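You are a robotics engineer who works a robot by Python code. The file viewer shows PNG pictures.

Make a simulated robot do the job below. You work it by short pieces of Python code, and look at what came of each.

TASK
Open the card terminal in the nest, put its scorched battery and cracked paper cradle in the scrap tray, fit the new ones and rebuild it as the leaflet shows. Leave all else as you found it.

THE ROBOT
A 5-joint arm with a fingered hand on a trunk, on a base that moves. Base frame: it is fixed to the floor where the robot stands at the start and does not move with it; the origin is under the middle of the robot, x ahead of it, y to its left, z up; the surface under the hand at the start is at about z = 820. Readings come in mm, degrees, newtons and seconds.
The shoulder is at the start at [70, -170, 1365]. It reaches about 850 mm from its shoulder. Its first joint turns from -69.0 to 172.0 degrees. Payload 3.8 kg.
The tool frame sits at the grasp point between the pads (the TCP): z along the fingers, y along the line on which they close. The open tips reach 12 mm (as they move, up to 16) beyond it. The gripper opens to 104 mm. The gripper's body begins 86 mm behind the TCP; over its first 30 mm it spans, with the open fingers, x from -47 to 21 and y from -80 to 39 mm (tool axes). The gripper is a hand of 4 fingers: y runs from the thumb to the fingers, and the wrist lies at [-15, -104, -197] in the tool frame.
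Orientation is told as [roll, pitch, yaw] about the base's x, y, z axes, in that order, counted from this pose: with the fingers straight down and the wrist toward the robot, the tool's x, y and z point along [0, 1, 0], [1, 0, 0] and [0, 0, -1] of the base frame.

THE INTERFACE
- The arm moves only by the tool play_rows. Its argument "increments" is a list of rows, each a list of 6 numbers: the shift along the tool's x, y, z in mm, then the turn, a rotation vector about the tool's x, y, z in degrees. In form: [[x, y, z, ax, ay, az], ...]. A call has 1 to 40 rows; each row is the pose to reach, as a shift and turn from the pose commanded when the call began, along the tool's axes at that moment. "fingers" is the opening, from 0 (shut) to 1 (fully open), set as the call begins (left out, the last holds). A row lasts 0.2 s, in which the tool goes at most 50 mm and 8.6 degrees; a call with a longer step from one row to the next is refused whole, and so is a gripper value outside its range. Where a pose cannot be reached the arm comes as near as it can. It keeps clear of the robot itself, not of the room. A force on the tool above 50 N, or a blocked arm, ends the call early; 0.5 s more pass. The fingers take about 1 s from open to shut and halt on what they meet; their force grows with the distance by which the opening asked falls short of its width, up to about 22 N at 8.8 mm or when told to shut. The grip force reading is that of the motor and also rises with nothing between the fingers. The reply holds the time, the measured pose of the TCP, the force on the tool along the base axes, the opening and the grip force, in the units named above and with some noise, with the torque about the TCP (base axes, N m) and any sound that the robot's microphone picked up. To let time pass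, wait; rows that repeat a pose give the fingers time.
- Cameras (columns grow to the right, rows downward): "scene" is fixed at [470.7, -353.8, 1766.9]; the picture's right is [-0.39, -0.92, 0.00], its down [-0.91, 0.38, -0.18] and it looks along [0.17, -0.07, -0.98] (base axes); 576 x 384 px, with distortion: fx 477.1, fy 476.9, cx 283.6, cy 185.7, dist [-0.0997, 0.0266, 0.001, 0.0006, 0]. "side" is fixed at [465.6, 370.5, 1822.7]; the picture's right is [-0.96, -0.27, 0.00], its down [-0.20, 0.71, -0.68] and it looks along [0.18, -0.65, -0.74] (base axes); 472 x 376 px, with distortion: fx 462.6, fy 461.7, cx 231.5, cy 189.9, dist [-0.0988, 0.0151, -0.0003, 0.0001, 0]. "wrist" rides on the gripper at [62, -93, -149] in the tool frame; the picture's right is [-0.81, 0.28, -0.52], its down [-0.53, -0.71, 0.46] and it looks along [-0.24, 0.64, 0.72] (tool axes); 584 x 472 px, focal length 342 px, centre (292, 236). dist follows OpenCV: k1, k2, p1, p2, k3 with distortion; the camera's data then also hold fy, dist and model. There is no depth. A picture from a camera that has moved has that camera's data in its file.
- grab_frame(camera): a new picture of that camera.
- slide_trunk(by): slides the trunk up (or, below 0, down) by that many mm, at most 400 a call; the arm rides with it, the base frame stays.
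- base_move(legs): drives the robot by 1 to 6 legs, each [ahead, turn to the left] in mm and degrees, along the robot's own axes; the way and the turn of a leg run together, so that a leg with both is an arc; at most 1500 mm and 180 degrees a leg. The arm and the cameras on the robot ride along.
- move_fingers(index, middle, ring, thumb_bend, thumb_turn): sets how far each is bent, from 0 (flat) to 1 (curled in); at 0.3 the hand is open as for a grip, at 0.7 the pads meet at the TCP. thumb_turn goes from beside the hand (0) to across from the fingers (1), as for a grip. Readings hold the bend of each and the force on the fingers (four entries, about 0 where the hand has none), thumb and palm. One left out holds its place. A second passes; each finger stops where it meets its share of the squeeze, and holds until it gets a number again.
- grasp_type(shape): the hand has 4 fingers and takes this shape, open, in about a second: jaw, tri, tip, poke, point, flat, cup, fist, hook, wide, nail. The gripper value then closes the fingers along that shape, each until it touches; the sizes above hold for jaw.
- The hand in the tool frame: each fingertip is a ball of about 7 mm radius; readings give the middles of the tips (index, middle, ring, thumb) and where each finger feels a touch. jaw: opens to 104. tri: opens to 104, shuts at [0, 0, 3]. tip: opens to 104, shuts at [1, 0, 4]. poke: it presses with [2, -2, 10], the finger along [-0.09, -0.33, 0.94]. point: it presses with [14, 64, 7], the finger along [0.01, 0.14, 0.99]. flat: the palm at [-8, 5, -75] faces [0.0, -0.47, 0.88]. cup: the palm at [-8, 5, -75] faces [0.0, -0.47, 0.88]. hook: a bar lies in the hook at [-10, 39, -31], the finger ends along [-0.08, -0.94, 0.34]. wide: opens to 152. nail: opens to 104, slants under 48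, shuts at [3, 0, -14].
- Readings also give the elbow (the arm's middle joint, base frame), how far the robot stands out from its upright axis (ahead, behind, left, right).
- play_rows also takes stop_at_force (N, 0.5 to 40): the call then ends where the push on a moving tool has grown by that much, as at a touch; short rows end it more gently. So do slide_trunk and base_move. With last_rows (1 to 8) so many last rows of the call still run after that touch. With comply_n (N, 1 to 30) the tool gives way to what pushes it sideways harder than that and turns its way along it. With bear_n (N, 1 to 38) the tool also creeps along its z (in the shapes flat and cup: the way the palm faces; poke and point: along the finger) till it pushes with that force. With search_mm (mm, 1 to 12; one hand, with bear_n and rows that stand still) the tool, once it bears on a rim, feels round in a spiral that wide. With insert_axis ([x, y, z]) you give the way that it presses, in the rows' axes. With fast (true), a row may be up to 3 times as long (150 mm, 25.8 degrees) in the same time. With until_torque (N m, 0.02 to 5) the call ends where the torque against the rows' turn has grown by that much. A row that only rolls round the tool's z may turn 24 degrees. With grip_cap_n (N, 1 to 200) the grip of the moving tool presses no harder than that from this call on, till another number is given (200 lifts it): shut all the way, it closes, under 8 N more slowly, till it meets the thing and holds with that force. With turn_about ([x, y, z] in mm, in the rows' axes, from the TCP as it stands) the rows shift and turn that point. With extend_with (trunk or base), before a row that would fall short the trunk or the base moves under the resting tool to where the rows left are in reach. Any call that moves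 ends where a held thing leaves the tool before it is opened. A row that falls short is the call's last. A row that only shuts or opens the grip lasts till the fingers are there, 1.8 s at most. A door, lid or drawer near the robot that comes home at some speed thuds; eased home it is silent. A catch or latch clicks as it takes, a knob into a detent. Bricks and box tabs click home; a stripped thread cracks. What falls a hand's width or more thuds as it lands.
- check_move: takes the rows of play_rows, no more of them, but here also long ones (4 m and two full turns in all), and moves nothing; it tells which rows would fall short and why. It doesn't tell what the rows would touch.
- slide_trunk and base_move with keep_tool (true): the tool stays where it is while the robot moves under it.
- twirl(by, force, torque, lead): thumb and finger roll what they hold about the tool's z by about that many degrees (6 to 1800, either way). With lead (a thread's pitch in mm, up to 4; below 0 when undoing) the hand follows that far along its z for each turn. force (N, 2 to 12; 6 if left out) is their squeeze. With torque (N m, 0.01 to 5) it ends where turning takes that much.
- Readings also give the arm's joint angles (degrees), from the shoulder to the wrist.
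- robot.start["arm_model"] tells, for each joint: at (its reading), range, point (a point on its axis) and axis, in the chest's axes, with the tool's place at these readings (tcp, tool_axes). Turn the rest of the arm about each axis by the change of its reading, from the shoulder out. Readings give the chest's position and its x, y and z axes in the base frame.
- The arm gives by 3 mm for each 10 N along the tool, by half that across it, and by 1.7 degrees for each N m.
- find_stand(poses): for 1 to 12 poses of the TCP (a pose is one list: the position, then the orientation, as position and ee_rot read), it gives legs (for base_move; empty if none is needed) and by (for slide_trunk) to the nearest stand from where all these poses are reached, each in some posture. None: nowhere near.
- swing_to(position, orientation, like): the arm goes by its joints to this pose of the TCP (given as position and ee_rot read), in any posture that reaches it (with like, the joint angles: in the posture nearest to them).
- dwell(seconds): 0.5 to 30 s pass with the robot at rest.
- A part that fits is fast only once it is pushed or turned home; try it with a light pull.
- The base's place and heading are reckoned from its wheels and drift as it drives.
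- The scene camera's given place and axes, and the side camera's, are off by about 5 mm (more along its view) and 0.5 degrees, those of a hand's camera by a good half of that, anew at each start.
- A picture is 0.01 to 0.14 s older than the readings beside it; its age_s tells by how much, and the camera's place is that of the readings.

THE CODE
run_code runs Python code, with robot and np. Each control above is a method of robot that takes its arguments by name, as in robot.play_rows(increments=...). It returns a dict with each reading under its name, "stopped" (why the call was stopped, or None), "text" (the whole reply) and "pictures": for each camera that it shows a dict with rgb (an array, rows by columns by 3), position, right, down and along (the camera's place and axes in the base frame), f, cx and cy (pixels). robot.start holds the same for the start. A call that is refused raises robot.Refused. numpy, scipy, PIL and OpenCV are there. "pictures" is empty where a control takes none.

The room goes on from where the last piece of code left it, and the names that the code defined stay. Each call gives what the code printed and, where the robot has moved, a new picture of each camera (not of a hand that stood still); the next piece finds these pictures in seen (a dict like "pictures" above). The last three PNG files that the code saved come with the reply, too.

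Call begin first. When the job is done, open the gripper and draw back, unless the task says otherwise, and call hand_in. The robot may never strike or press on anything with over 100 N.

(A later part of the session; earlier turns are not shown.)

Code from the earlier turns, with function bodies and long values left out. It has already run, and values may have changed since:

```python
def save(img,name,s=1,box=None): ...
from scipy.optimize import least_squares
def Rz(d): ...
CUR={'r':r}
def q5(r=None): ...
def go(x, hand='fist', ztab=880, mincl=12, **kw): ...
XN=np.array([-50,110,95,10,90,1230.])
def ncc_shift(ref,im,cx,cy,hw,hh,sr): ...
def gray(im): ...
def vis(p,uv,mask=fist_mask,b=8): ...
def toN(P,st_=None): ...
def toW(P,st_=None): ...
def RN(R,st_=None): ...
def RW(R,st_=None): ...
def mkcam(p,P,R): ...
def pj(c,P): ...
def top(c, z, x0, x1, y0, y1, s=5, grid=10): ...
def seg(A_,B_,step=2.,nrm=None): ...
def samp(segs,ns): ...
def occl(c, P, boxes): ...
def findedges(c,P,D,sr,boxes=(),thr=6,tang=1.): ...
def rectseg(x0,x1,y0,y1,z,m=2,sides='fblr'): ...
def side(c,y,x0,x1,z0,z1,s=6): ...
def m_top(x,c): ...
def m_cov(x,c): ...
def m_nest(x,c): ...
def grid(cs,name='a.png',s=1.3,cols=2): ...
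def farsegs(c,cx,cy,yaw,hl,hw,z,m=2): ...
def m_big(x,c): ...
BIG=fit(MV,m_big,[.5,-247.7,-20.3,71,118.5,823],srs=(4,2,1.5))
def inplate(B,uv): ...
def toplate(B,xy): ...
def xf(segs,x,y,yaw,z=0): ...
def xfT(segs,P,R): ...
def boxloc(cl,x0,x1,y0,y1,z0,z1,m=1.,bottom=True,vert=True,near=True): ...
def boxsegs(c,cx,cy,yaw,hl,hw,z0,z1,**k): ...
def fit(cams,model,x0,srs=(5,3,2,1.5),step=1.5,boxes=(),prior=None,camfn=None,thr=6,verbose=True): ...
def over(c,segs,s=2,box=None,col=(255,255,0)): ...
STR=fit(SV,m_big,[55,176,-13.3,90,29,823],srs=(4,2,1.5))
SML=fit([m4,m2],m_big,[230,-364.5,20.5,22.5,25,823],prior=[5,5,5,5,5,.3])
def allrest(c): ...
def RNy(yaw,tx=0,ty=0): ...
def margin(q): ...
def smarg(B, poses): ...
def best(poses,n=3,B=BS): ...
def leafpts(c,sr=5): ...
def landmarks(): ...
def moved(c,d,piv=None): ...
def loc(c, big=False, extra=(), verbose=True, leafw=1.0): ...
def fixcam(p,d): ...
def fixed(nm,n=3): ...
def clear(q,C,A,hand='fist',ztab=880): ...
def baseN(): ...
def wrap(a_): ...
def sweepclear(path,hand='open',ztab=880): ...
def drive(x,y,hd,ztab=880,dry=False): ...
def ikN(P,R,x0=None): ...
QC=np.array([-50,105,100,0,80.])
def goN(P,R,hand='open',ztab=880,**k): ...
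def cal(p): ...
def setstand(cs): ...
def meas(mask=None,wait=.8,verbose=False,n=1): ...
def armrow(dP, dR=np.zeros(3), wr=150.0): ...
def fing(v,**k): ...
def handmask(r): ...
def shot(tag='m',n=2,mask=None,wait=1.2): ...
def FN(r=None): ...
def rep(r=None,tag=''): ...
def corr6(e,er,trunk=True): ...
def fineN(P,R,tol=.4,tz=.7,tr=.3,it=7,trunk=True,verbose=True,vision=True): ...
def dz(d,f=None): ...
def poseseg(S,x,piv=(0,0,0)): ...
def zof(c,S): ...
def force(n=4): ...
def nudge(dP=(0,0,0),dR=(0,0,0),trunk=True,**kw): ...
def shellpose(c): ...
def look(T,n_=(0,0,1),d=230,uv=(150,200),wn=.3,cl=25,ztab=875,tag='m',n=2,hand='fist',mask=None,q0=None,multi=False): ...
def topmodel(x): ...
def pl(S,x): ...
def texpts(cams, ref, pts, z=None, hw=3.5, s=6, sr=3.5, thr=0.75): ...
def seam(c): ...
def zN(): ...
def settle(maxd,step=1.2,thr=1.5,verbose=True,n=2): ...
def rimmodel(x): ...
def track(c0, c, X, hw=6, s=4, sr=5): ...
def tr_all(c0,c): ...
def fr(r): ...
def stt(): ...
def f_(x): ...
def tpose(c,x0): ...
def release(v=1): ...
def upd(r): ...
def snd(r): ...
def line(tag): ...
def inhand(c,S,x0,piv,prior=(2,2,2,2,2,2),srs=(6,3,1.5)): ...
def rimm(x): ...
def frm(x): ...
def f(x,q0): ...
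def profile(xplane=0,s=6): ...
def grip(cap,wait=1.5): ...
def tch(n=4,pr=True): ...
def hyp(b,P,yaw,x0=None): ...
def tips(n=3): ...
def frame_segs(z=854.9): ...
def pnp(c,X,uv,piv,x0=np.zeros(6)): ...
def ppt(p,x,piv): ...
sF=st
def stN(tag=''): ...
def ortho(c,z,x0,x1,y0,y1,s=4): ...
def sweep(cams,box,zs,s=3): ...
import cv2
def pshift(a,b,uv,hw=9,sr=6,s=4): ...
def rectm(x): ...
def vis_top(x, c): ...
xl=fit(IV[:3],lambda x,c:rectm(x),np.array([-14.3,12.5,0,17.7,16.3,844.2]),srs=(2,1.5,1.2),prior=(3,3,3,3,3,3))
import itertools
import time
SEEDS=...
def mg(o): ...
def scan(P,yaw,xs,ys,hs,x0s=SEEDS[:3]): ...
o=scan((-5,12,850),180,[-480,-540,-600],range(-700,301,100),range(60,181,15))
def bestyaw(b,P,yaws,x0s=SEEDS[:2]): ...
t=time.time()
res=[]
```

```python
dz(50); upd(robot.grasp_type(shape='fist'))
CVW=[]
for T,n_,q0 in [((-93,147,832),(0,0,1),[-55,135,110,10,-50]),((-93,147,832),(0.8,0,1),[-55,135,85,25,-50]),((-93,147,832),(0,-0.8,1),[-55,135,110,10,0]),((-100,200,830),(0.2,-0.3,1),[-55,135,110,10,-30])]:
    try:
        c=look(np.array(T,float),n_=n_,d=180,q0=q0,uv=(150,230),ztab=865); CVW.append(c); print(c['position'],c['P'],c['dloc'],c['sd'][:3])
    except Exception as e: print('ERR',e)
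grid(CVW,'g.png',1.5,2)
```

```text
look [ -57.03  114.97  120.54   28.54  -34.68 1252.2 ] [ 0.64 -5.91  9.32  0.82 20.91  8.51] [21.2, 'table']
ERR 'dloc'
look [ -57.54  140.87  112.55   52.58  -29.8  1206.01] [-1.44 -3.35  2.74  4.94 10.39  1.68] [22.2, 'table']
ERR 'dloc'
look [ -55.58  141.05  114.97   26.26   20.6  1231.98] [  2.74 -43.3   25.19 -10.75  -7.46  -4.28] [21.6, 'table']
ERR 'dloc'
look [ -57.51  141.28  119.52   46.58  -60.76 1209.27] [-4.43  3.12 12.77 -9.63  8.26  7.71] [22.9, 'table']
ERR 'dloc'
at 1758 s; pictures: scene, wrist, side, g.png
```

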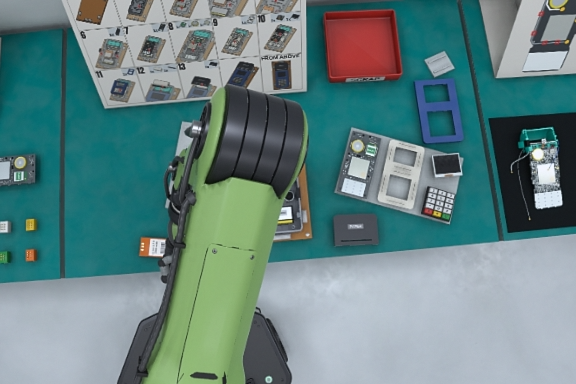

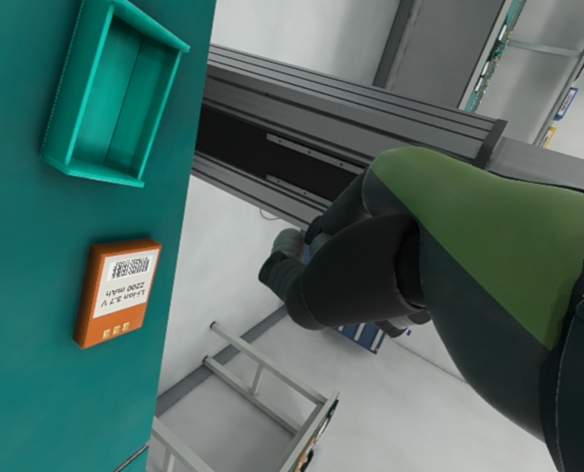

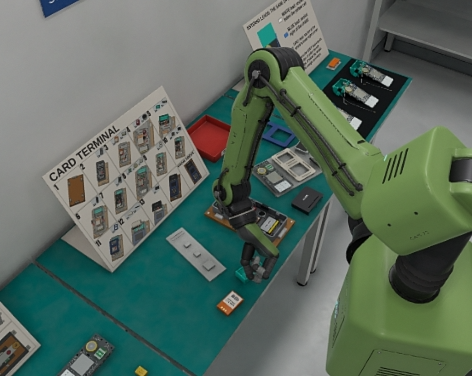

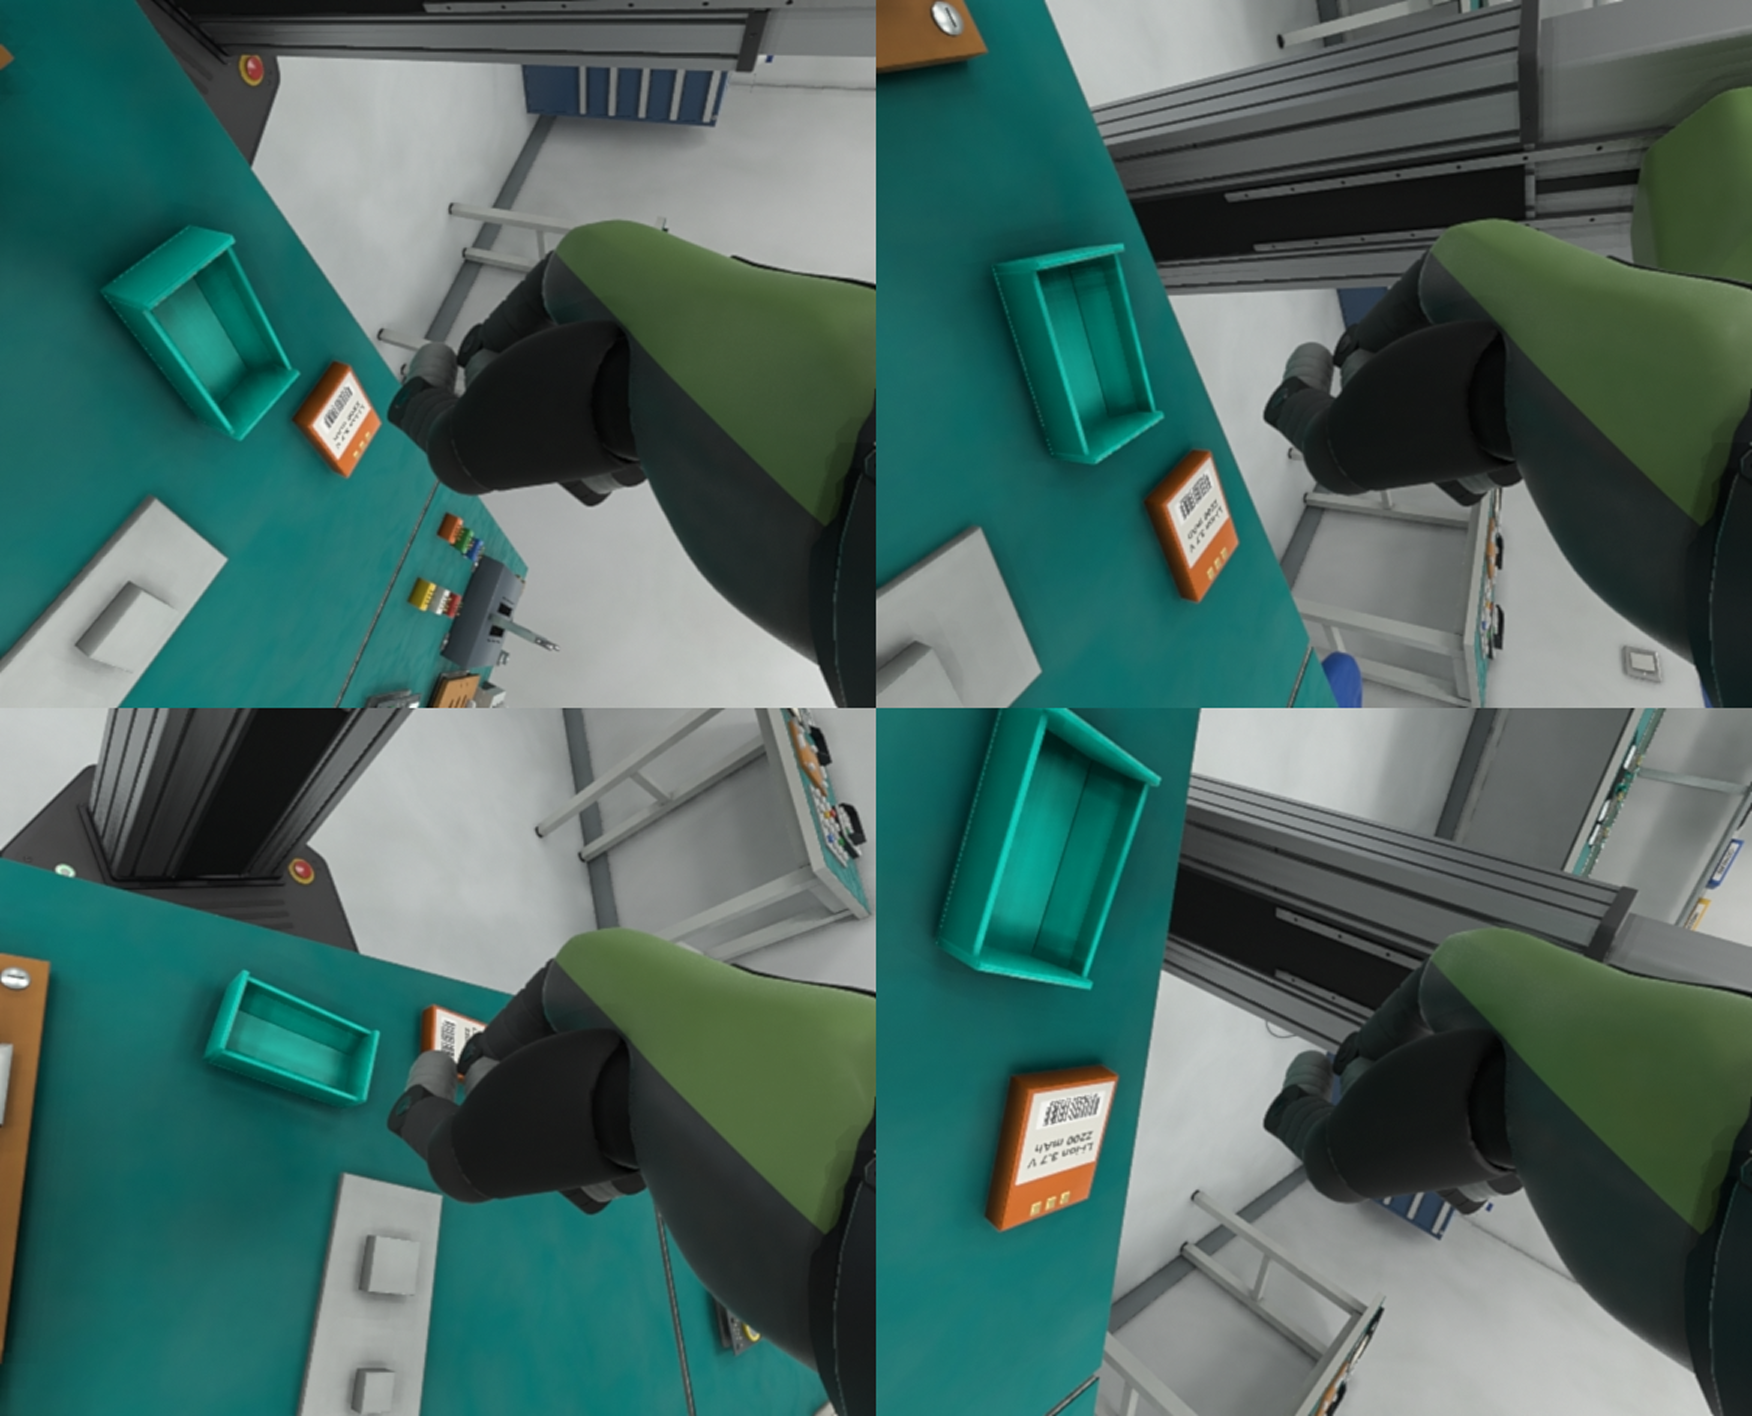

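```python
def crop(c,P,hw=75,s=5):
    u_,v_=np.array(pj(c,np.array(P,float))).ravel()[:2]
    u0=int(np.clip(u_-hw,0,584-2*hw)); v0=int(np.clip(v_-hw,0,472-2*hw))
    im=cv2.resize(c['rgb'][v0:v0+2*hw,u0:u0+2*hw],None,fx=s,fy=s,interpolation=cv2.INTER_CUBIC)
    return im,u0,v0
ims=[]
for c in CVW:
    im,u0,v0=crop(c,(-93,147,835),hw=88,s=5); print(u0,v0,np.round(c['position']))
    im=np.clip((im.astype(float)/255)**0.8*280,0,255).astype(np.uint8); ims.append(im)
save(np.vstack([np.hstack(ims[:2]),np.hstack(ims[2:])]),'g.png',1)
```

```text
63 142 [-57.  21. 967.]
59 149 [ 10.  75. 970.]
116 135 [ -29.   56. 1028.]
32 18 [ -2. 121. 966.]
at 1758 s; pictures: g.png
```

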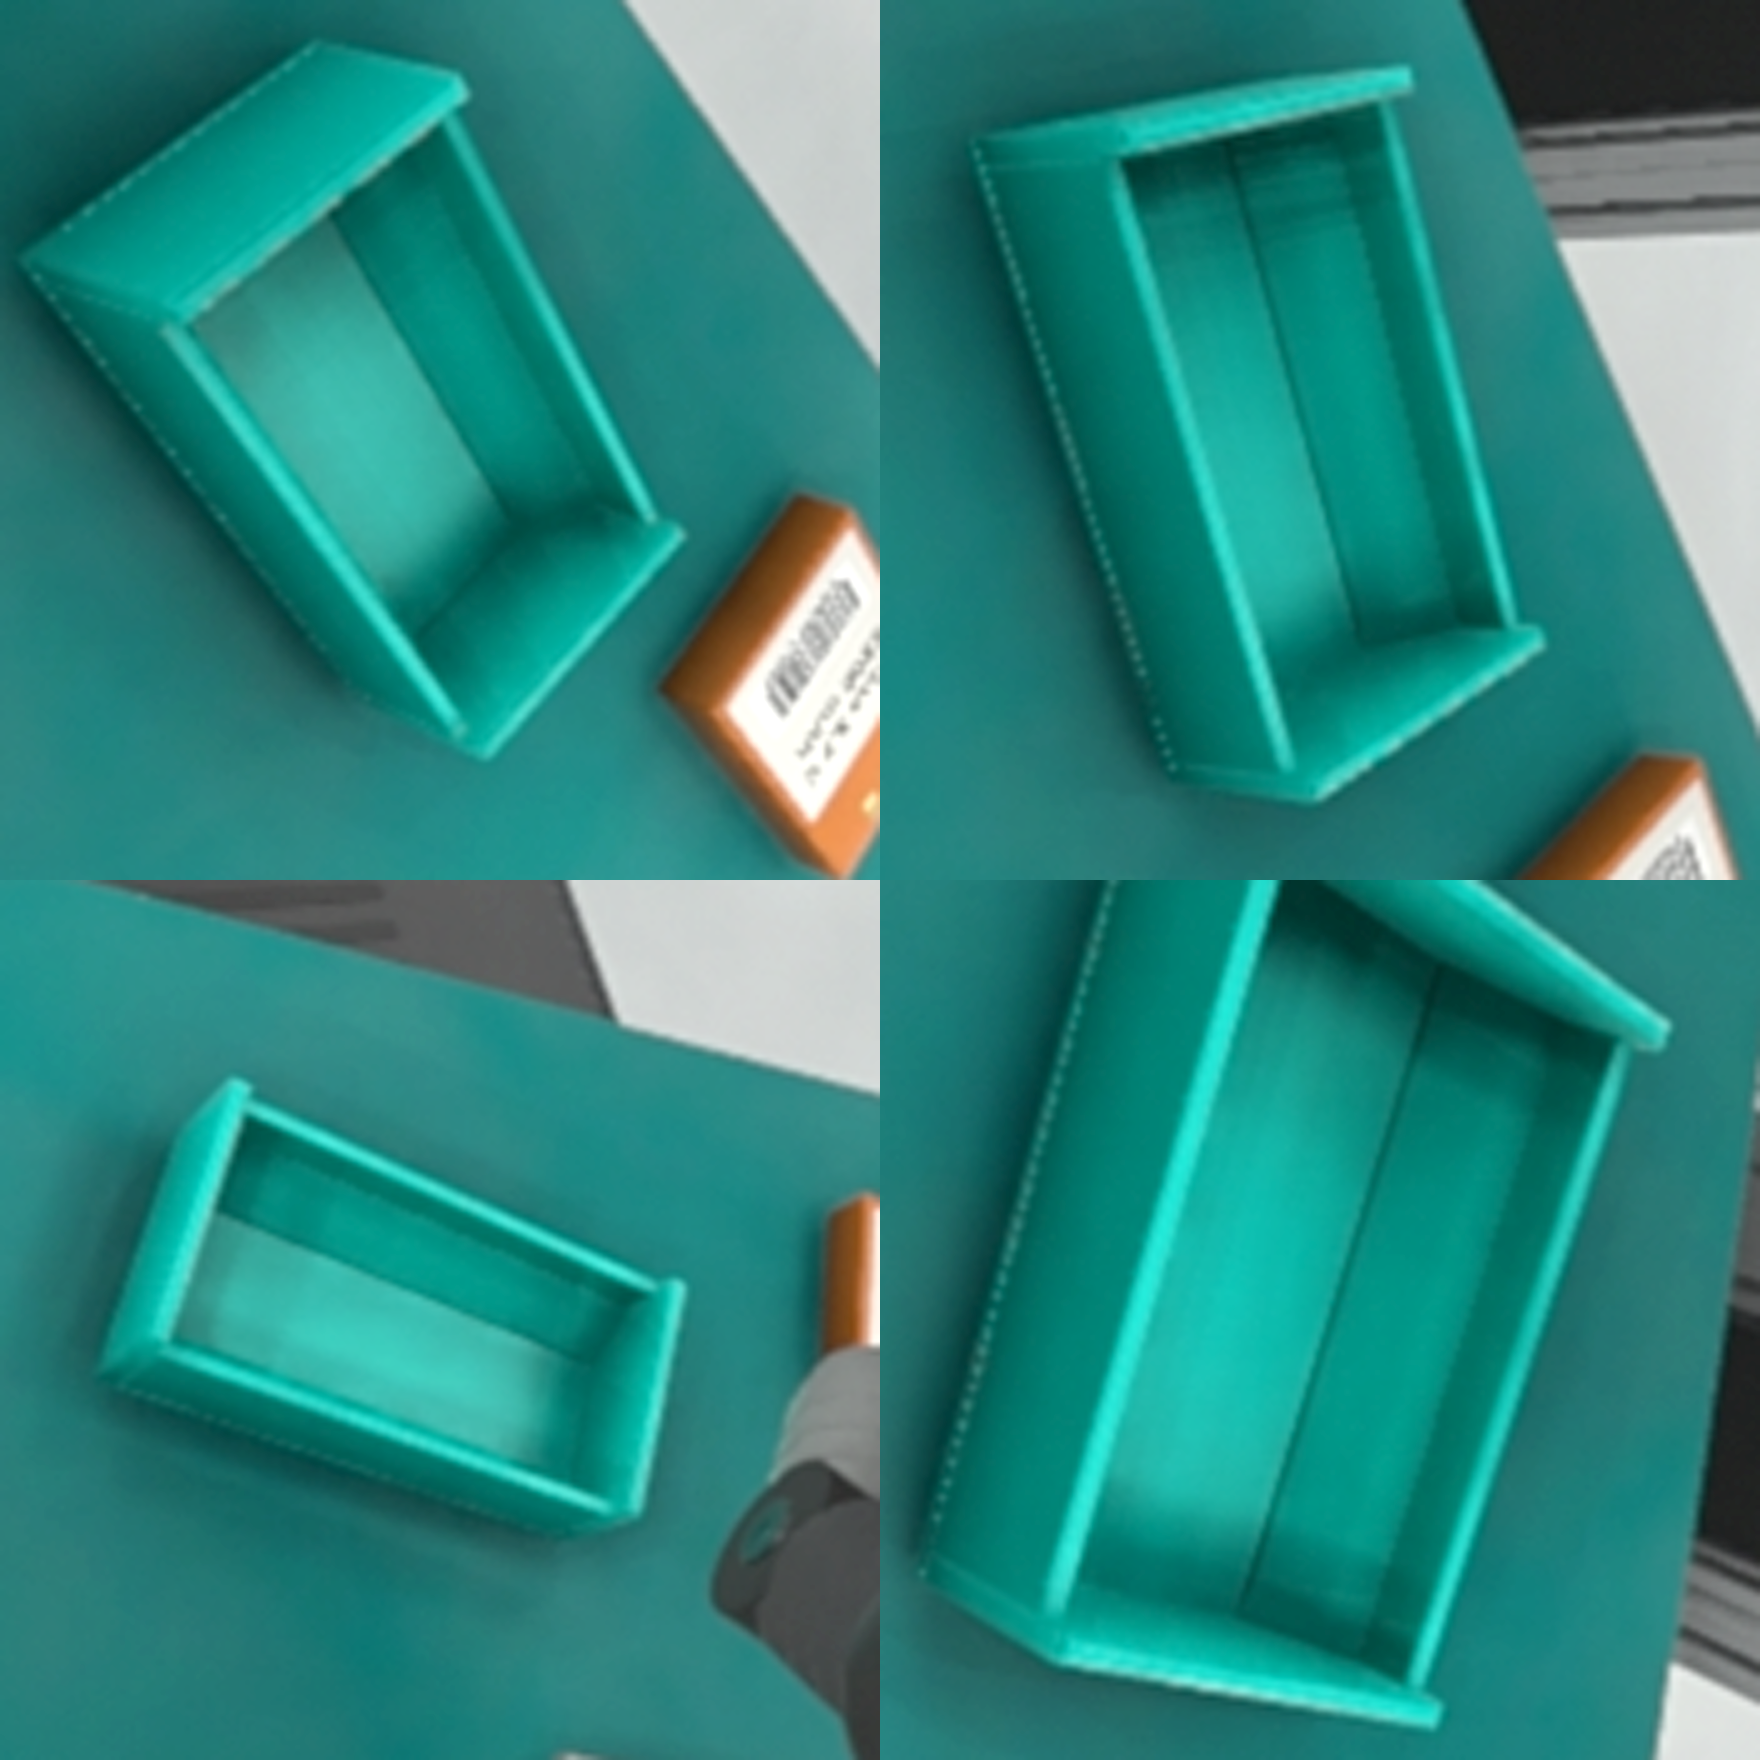

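```python
OFF=[(63,142,0,0),(59,149,880,0),(116,135,0,880),(32,18,880,880)]
def tri2(obs):
    def f(X): return np.concatenate([np.array(pj(CVW[k],X)).ravel()[:2]-np.array([OFF[k][0]+(p[0]-OFF[k][2]+0.5)/5-0.5,OFF[k][1]+(p[1]-OFF[k][3]+0.5)/5-0.5]) for k,p in obs.items()])
    r=least_squares(f,np.array([-93,147,835.])); return r.x,np.abs(r.fun).max()
PT=dict(A={0:(458,75),1:(1409,66),2:(235,1078)},A2={0:(468,95),1:(1413,92),2:(251,1088),3:(1660,1052)},B={0:(686,538),1:(1546,646),2:(686,1285),3:(1438,1729)},C={0:(487,758),1:(1316,801),2:(638,1514),3:(1060,1663)},D={0:(20,259),1:(973,143),2:(100,1370)},E={1:(1170,775),3:(922,1577)},F={0:(650,520),1:(1508,624),2:(655,1293),3:(1416,1686)},G={0:(462,733),1:(1287,768),2:(608,1506),3:(1054,1610)},H={0:(512,525),1:(1360,640),2:(592,1367),3:(1240,1610)})
Q={}
for k,o in PT.items():
    Q[k],e=tri2(o); print(k,np.round(Q[k],1),round(e,2))
ax=Q['B']-Q['A']; yaw=np.degrees(np.arctan2(ax[1],ax[0]))-90; print(yaw,np.linalg.norm(ax))
cen=(Q['A']+Q['C'])/2; print(cen)
for k in Q: print(k,np.round(Rz(yaw).T@(Q[k]-[cen[0],cen[1],821.6]),1))
```

```text
A [-117.6  117.8  841.2] 0.93
A2 [-117.5  120.4  840.7] 1.11
B [-101.6  179.6  841.5] 0.97
C [-69.4 171.3 840.8] 1.41
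D [-85.5 109.7 821.8] 1.27
E [-71.4 172.7 818.5] 0.23
F [-101.3  176.7  838.1] 1.42
G [-70.4 168.3 838.4] 0.96
H [-94.5 174.7 822.9] 1.59
-14.570195385424213 63.82158846881181
[-93.52 144.58 841.04]
A [-16.6 -31.9  19.6]
A2 [-17.1 -29.4  19.1]
B [-16.6  31.9  19.9]
C [16.6 31.9 19.2]
D [ 16.5 -31.7   0.2]
E [14.3 32.8 -3.1]
F [-15.6  29.1  16.5]
G [16.4 28.8 16.8]
H [-8.5 28.9  1.3]
at 1758 s; pictures: none, as the robot has not moved
```

```python
NEWC=dict(c=np.array([-93.5,144.6]),yaw=-14.6)
res=[]
for b in itertools.product([-470],range(-440,-279,20),range(72,92,2)):
    r1=bestyaw(b,(-5,12,850),[180],[[-60,133,81,62,38,1170]])
    if r1[0]<4: continue
    r4=bestyaw(b,(231,-365,845),[111],SEEDS[:1])
    res.append((min(r1[0],r4[0]),b,np.round(r1[2]),None if r4[2] is None else np.round(r4[2])))
res.sort(key=lambda t:-t[0])
for r_ in res[:6]: print(r_)
go(np.r_[QC,1400]); print(q5(),zN())
drive(-472,-380,84,dry=True)
```

```text
(np.float64(7.299733774173504), (-470, -440, 90), array([ -56.,  127.,   62.,   77.,   49., 1097.]), array([ -59.,   73.,   25.,   78.,   56., 1237.]))
(np.float64(7.083237362217865), (-470, -440, 88), array([ -52.,  130.,   61.,   80.,   51., 1059.]), array([ -59.,   75.,   28.,   76.,   56., 1239.]))
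(np.float64(6.993246178201055), (-470, -420, 90), array([ -59.,  124.,   65.,   72.,   45., 1140.]), array([ -59.,   72.,   22.,   81.,   54., 1233.]))
(np.float64(6.736751357320422), (-470, -420, 88), array([ -56.,  127.,   66.,   73.,   47., 1115.]), array([ -59.,   74.,   26.,   79.,   55., 1236.]))
(np.float64(6.549748710495841), (-470, -420, 86), array([ -53.,  130.,   66.,   76.,   49., 1082.]), array([ -59.,   76.,   29.,   76.,   55., 1237.]))
(np.float64(6.415846299694927), (-470, -400, 88), array([ -60.,  125.,   69.,   69.,   44., 1153.]), array([ -60.,   73.,   23.,   82.,   53., 1230.]))
[-50.  105.1  99.9   0.4  80. ] 1016.9000730273665
legs [[0.0, 69.62], [-649.2, 0.0], [0.0, -6.61]] clear [90.6, 'leaf']
at 1770 s; pictures: scene, wrist, side
```

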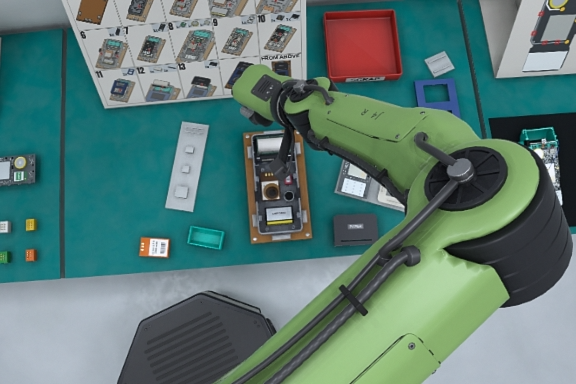

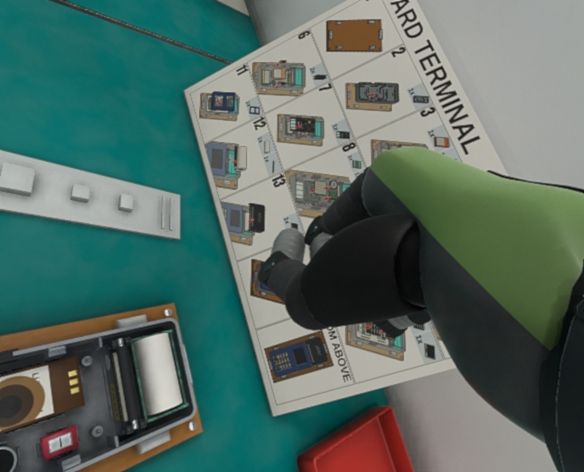

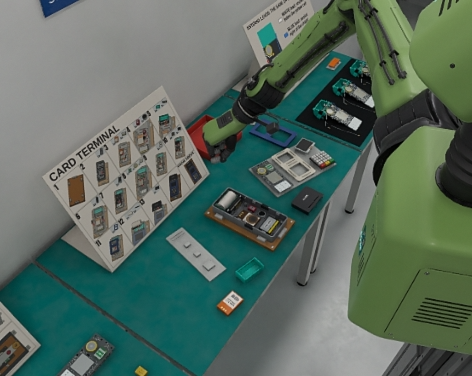

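```python
drive(-472,-420,87)
c=shot(); save(c['rgb'],'w.png',2)
c=loc(c,big=True); print(c['P'],c['dloc'],c['sd'])
```

```text
legs [[0.0, 69.58], [-689.2, 0.0], [0.0, -3.58]] clear [90.6, 'leaf']
base [-487.75 -414.51   85.92] None []
loc [ 5.11  7.6   0.65  0.01 -0.02  0.78] edges 188 mad 0.47 leaf 31 mad 0.21 sd [0.31 0.22 0.29]
[ -11.15   -2.56 1017.55] [ 5.11  7.6   0.65  0.01 -0.02  0.78] [0.31 0.22 0.29 0.04 0.04 0.06]
at 1779 s; pictures: scene, wrist, side, w.png
```

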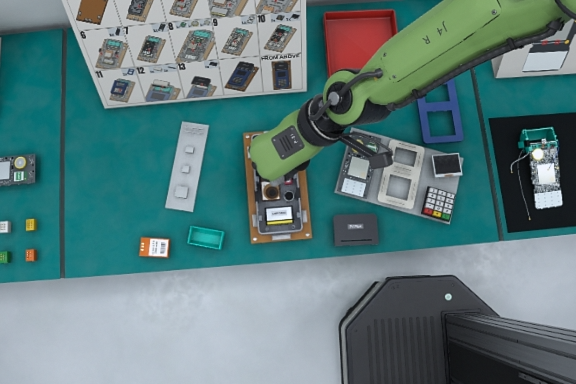

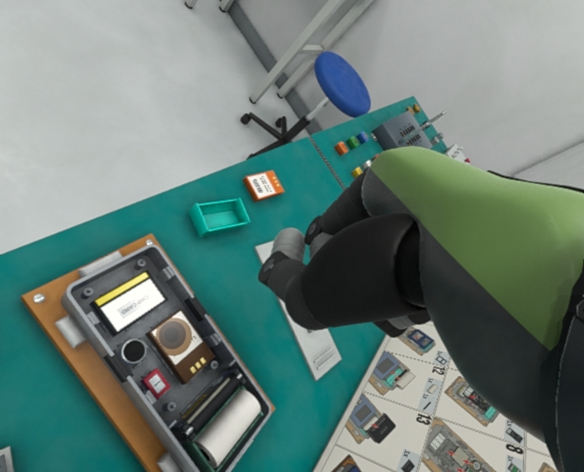

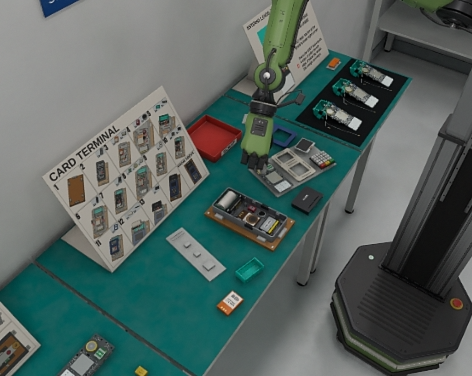

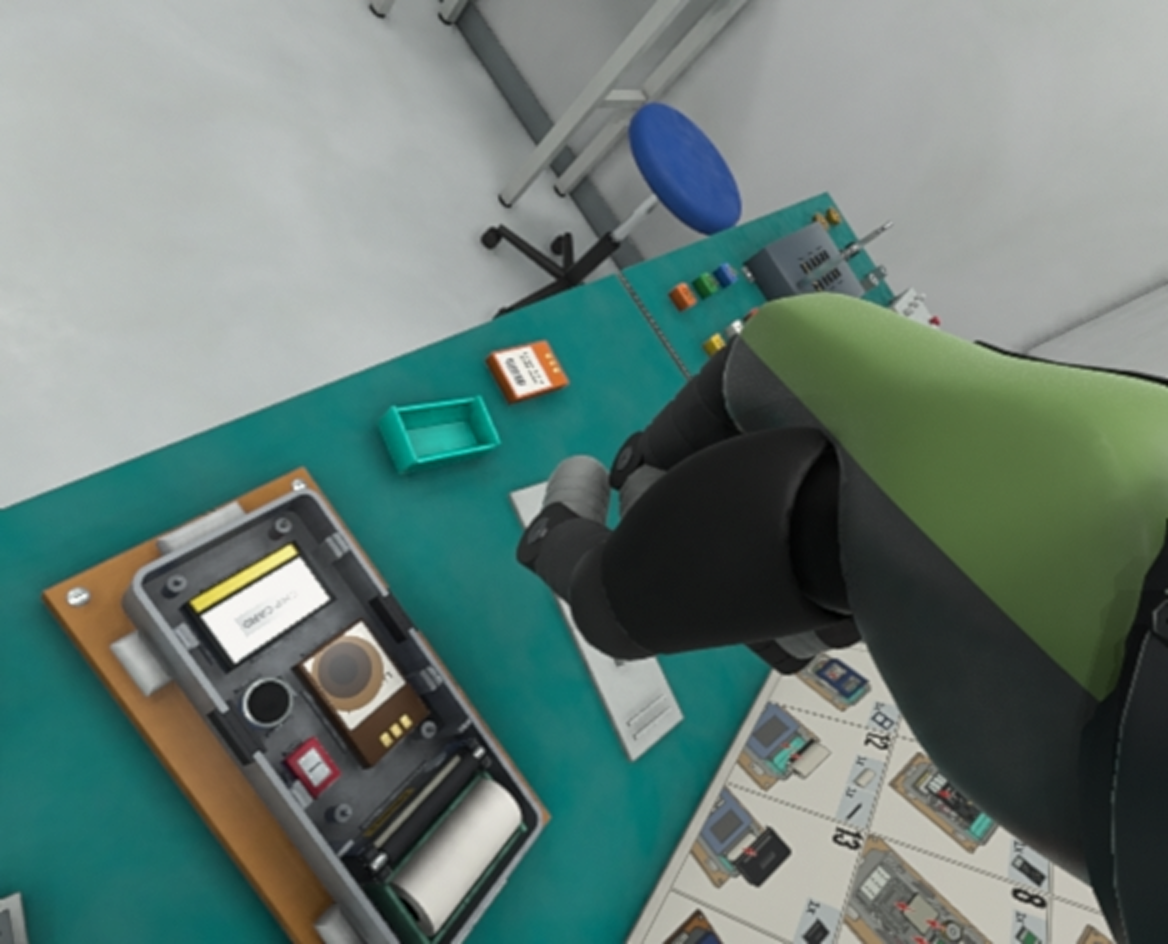

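```python
setstand([c]); c=loc(shot(),big=True); setstand([c]); c=loc(shot()); print(baseN())
X180=np.array([-56.,127.,66.,73.,47.,1115.])
print('bat',ikN(np.array([-5,12,850.]),RNy(180),X180))
print('roll',ikN(np.array([75.5,0,866.]),RNy(90)))
print('plate',ikN(np.array([231,-365,845.]),RNy(111)))
for y in (60,75,90,110,130): print('tray',y,ikN(np.array([262,-195,835.]),RNy(y)))
save(top(c,844,-110,110,-60,60,6,10),'t.png',1)
```

```text
stand 4 shift [-7.21 -5.81 -0.65] yaw -0.78 res [[0.0, 0.0, 0.0]]
loc [ 3.95 -0.51 -1.   -0.02  0.03  0.67] edges 241 mad 0.13 leaf 31 mad 0.16 sd [0.23 0.14 0.24]
stand 4 shift [-3.57  1.65  1.  ] yaw -0.67 res [[0.0, 0.0, 0.0]]
loc [ 0.01  0.03 -0.21 -0.01  0.02  0.  ] edges 241 mad 0.12 leaf 31 mad 0.10 sd [0.18 0.13 0.21]
[-468.18 -419.35   87.36]
bat [ -55.62  128.25   66.34   73.61   47.46 1108.21]
roll [ -52.59  105.38   86.1     5.55  103.27 1247.21]
plate [ -59.39   74.3    27.29   77.23   54.54 1240.25]
tray 60 [ -53.86   81.91   56.55   17.23  104.03 1277.16]
tray 75 [ -52.71   82.86   49.39   33.15   92.73 1252.8 ]
tray 90 [ -53.15   85.85   41.56   50.03   83.74 1213.43]
tray 110 [ -54.65   92.25   27.57   75.84   73.89 1128.21]
tray 130 None
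at 1782 s; pictures: scene, wrist, side, t.png
```

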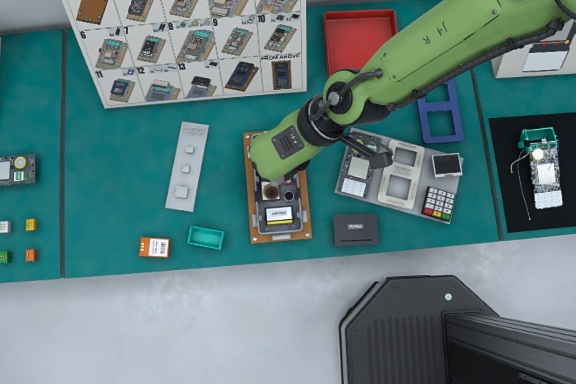

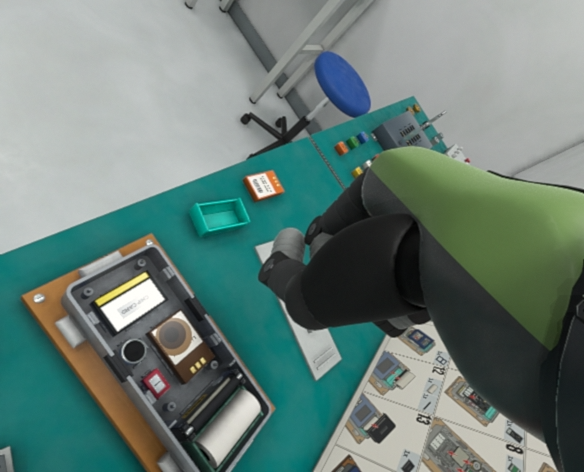

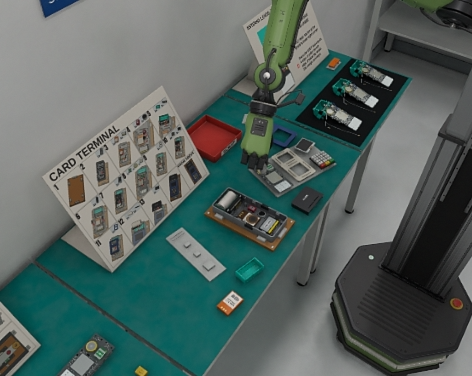

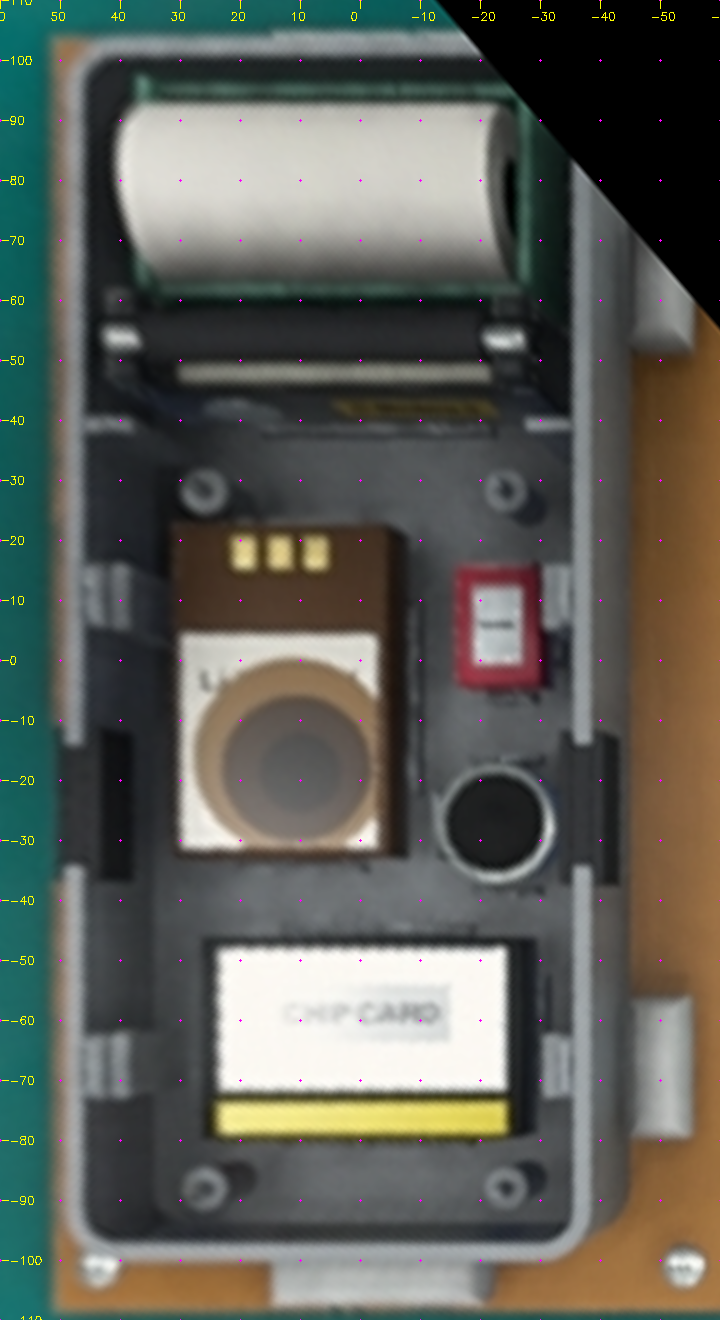

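```python
go(ikN(np.array([-4.2,12.8,905.]),RNy(180),X180),hand='fist')
upd(robot.grasp_type(shape='tip')); fing(0.62); fing(0.555); tips(2)
c=meas(verbose=True); print(c['P'],q5())
xl2=fit([c],lambda x,c:rectm(x),xl,srs=(3,1.5,1.2),prior=(3,3,3,0.05,0.05,0.05))
save(c['rgb'],'w.png',2)
save(top(c,844,-70,60,-45,50,8,10),'t.png',1)
```

```text
bend [0.48, 0.93, 0.95, 0.48, 1.0] idx [ 0.2 34.9  3.6] mid [ -8.3  -4.2 -47.1] ring [-24.7  -6.9 -56.6] thb [ -0.3 -36.6   2.7]
loc [-0.12  0.13 -0.06 -0.01 -0.   -0.  ] edges 180 mad 0.06 leaf 0 mad 0.00 sd [0.15 0.07 0.15]
[ -4.98  13.04 903.64] [-55.5 128.3  66.2  73.7  47.7]
fit [-13.57  13.31   0.06  17.71  16.22 844.33] n 72 mad 0.08 inl 1.00 sd [0.07 0.07 0.32 0.02 0.02 0.02]
at 1793 s; pictures: scene, wrist, side, w.png, t.png
```

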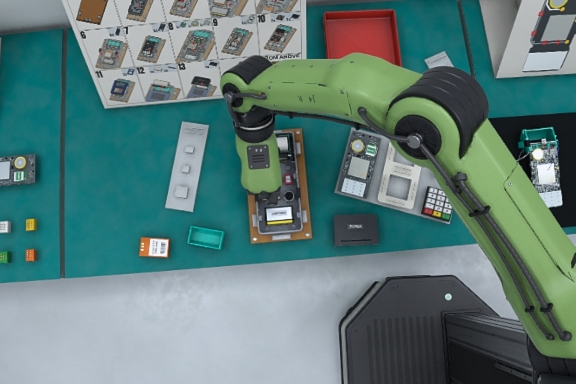

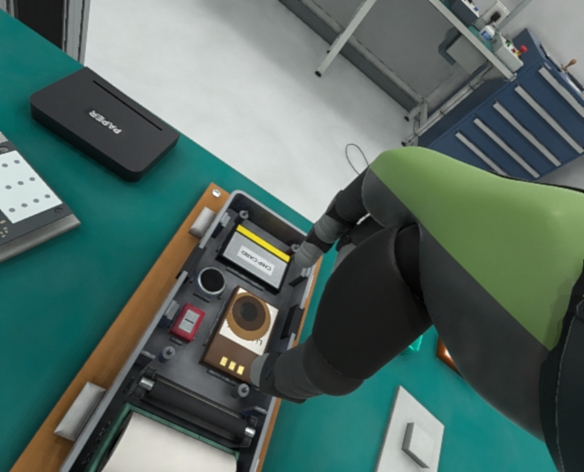

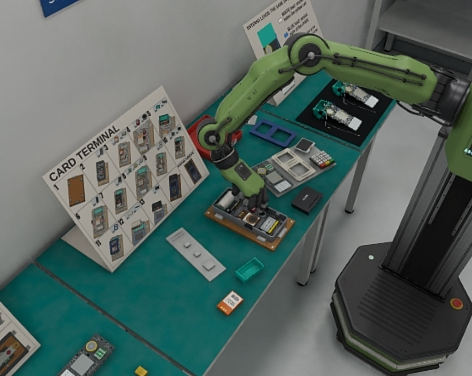

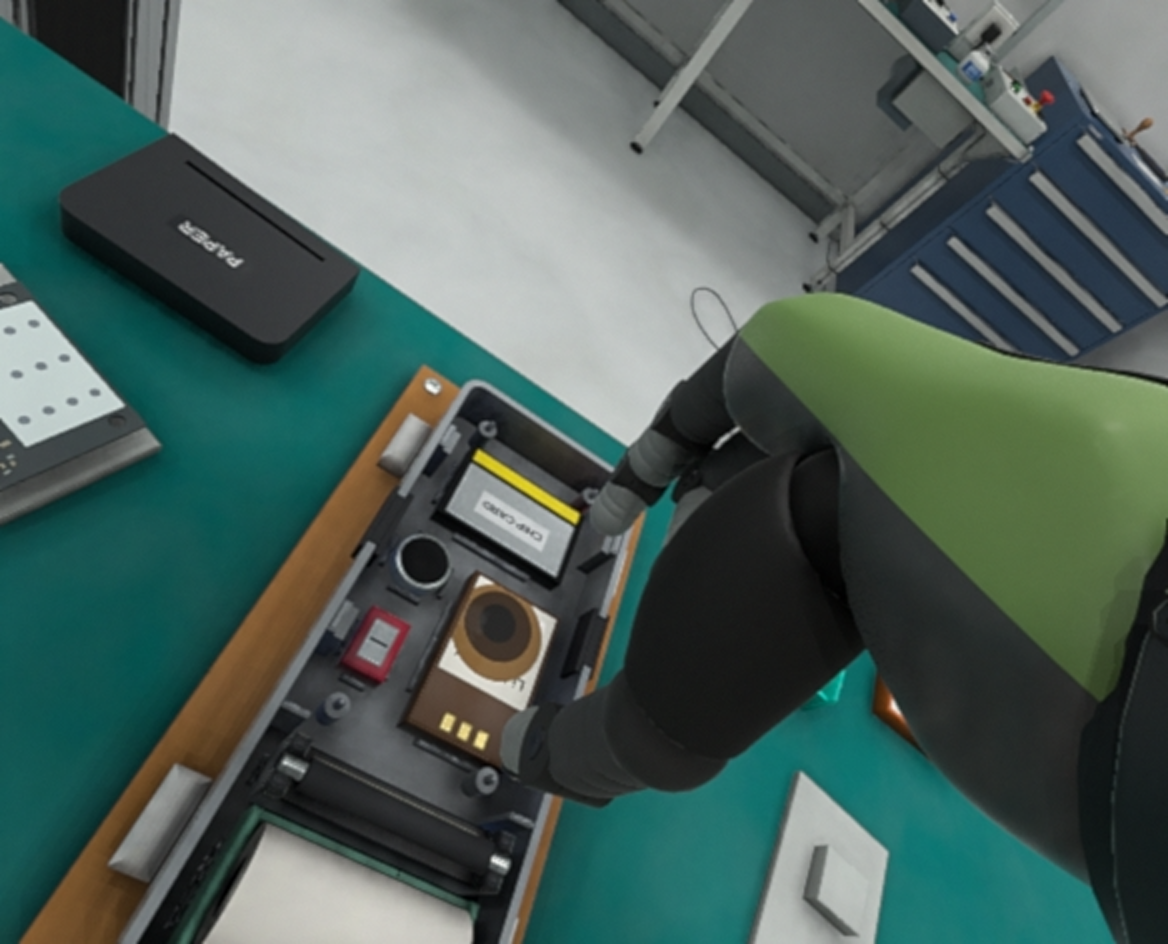

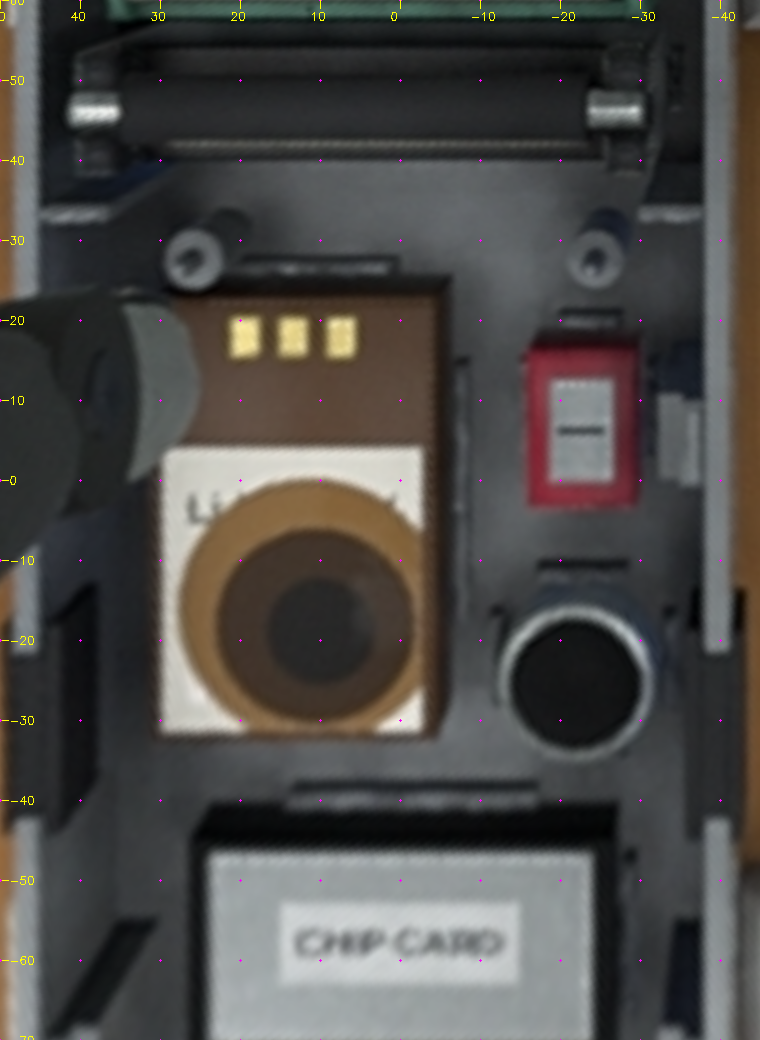

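```python
dz(-40)
c=fineN(np.array([-4.3,12.8,860.]),RNy(180),tol=0.4,tz=1.5,tr=0.4,it=6)
out=settle(c['P'][2]-847.5,step=0.8,thr=2.2,n=1)
F,c=stN('down'); cb0=c
save(c['rgb'],'w.png',2)
```

```text
fine 4 err [ 0.09 -0.01 -0.67] [ 0.03  0.01 -0.16]
settle 858.8:0.4 858.7:0.7 857.2:-0.3 854.7:-0.3 854.6:-1.1 854.7:0.2 854.5:-0.6 852.5:0.2 851.8:-0.1 851.5:-0.2 851.7:0.0 849.9:0.2 849.0:2.7 F [-0.48  0.47  2.7  -0.01 -0.08  0.02]
down z 848.9 F [-1.3  0.7  2.4] M [ 0.   -0.05 -0.02] ff [1.3, 0.0, 0.0, 0.0, 3.2, 0.1] w 56.1 gf 0.0
    P [ -4.7  13.3 848.9] touch [[-45.7, 10.0, 841.9], [41.9, 13.2, 852.5]] tips [[-40.2, 13.8, 844.6], [31.5, 13.3, 845.6]]
at 1813 s; pictures: scene, wrist, side, w.png
```

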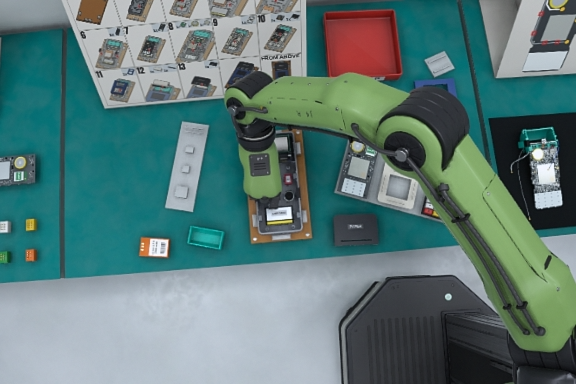

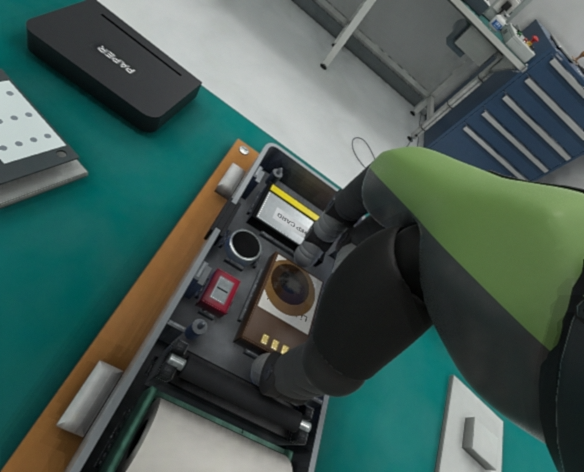

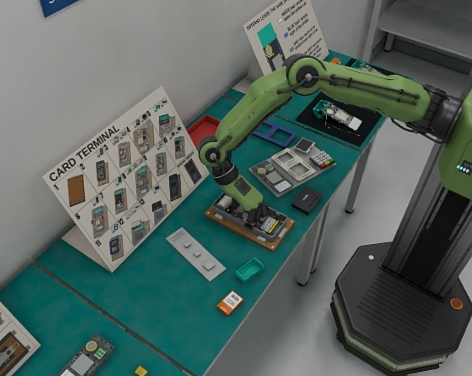

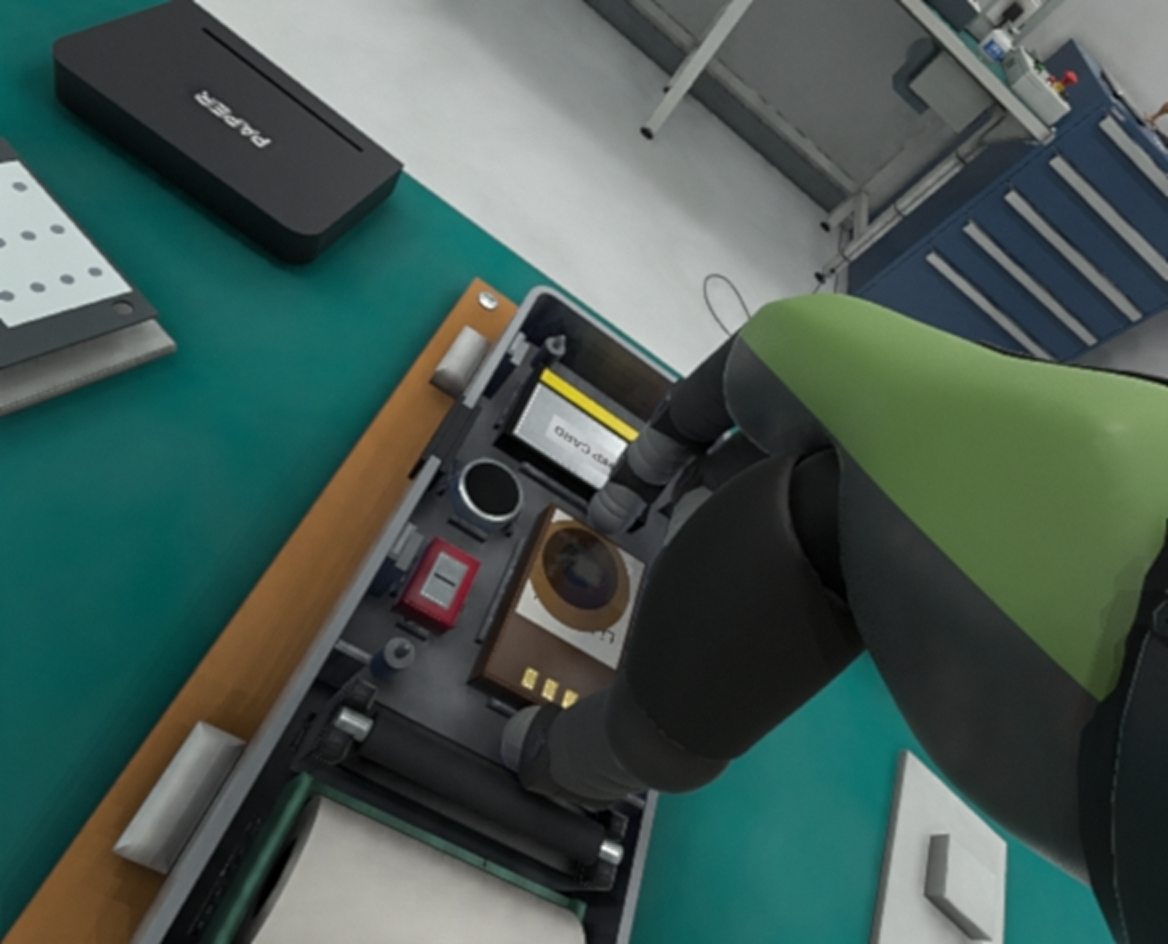

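```python
grip(5)
F,c=stN('grip'); cb1=c
for i in range(4):
    dz(1.3); F=sF('up%d'%i)
    if F[2]<-1.8 or CUR['r']['width']<46: break
F,c=stN('up'); cb2=c
UVA=[(268,342),(252,316),(290,284),(277,258)]
print(np.round(pshift(cb1['rgb'],cb2['rgb'],UVA),2))
save(np.hstack([cb1['rgb'][190:440,190:400],cb2['rgb'][190:440,190:400]]),'w.png',4)
```

```text
grip w 50.7 4.9 [4.7, 0.0, 0.1, 0.0, 3.9, 0.1] tips [[-0.5, 33.4, 3.8], [-9.9, -3.6, -55.7], [-24.8, -5.9, -62.6], [-0.3, -33.4, 3.5]] touch [[-0.1, 29.3, 4.8], None, None, [0.0, -26.2, 5.0]] F [-1.61  0.07 -0.5 ]
grip z 847.6 F [-0.9 -0.1  0. ] M [ 0.01 -0.02 -0.04] ff [4.6, 0.0, 0.0, 0.0, 4.1, 0.1] w 50.7 gf 4.6
    P [ -4.5  13.  848.5] touch [[-34.1, 12.7, 843.0], [21.7, 12.2, 842.9]] tips [[-37.9, 13.6, 844.6], [28.9, 13.2, 845.0]]
up0 z 851.3 F [-1.   0.5  1.8] M [-0.01  0.02 -0.02] ff [4.4, 0.0, 0.0, 0.0, 3.3, 0.1] w 47.9 gf 5.1
up1 z 851.8 F [-0.1  1.1  2.6] M [0.01 0.02 0.02] ff [3.9, 0.1, 0.0, 0.0, 3.2, 0.0] w 47.1 gf 5.2
up2 z 854.3 F [-1.4 -0.9  3.6] M [-0.    0.05  0.01] ff [4.4, 0.1, 0.1, 0.0, 3.8, 0.0] w 38.9 gf 5.1
up z 854.4 F [-0.4 -0.2  4.5] M [-0.01  0.08  0.  ] ff [5.2, 0.1, 0.1, 0.0, 3.8, 0.0] w 39.0 gf 5.2
    P [ -5.1  12.8 854.5] touch [[-32.9, 14.0, 843.4], [21.6, 15.3, 843.7]] tips [[-30.4, 12.0, 850.5], [21.2, 12.0, 851.3]]
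[[-6.    3.69  0.5 ]
 [-5.    4.99  0.98]
 [ 6.    6.    0.53]
 [-4.96  5.36  0.99]]
at 1825 s; pictures: scene, wrist, side, w.png
```

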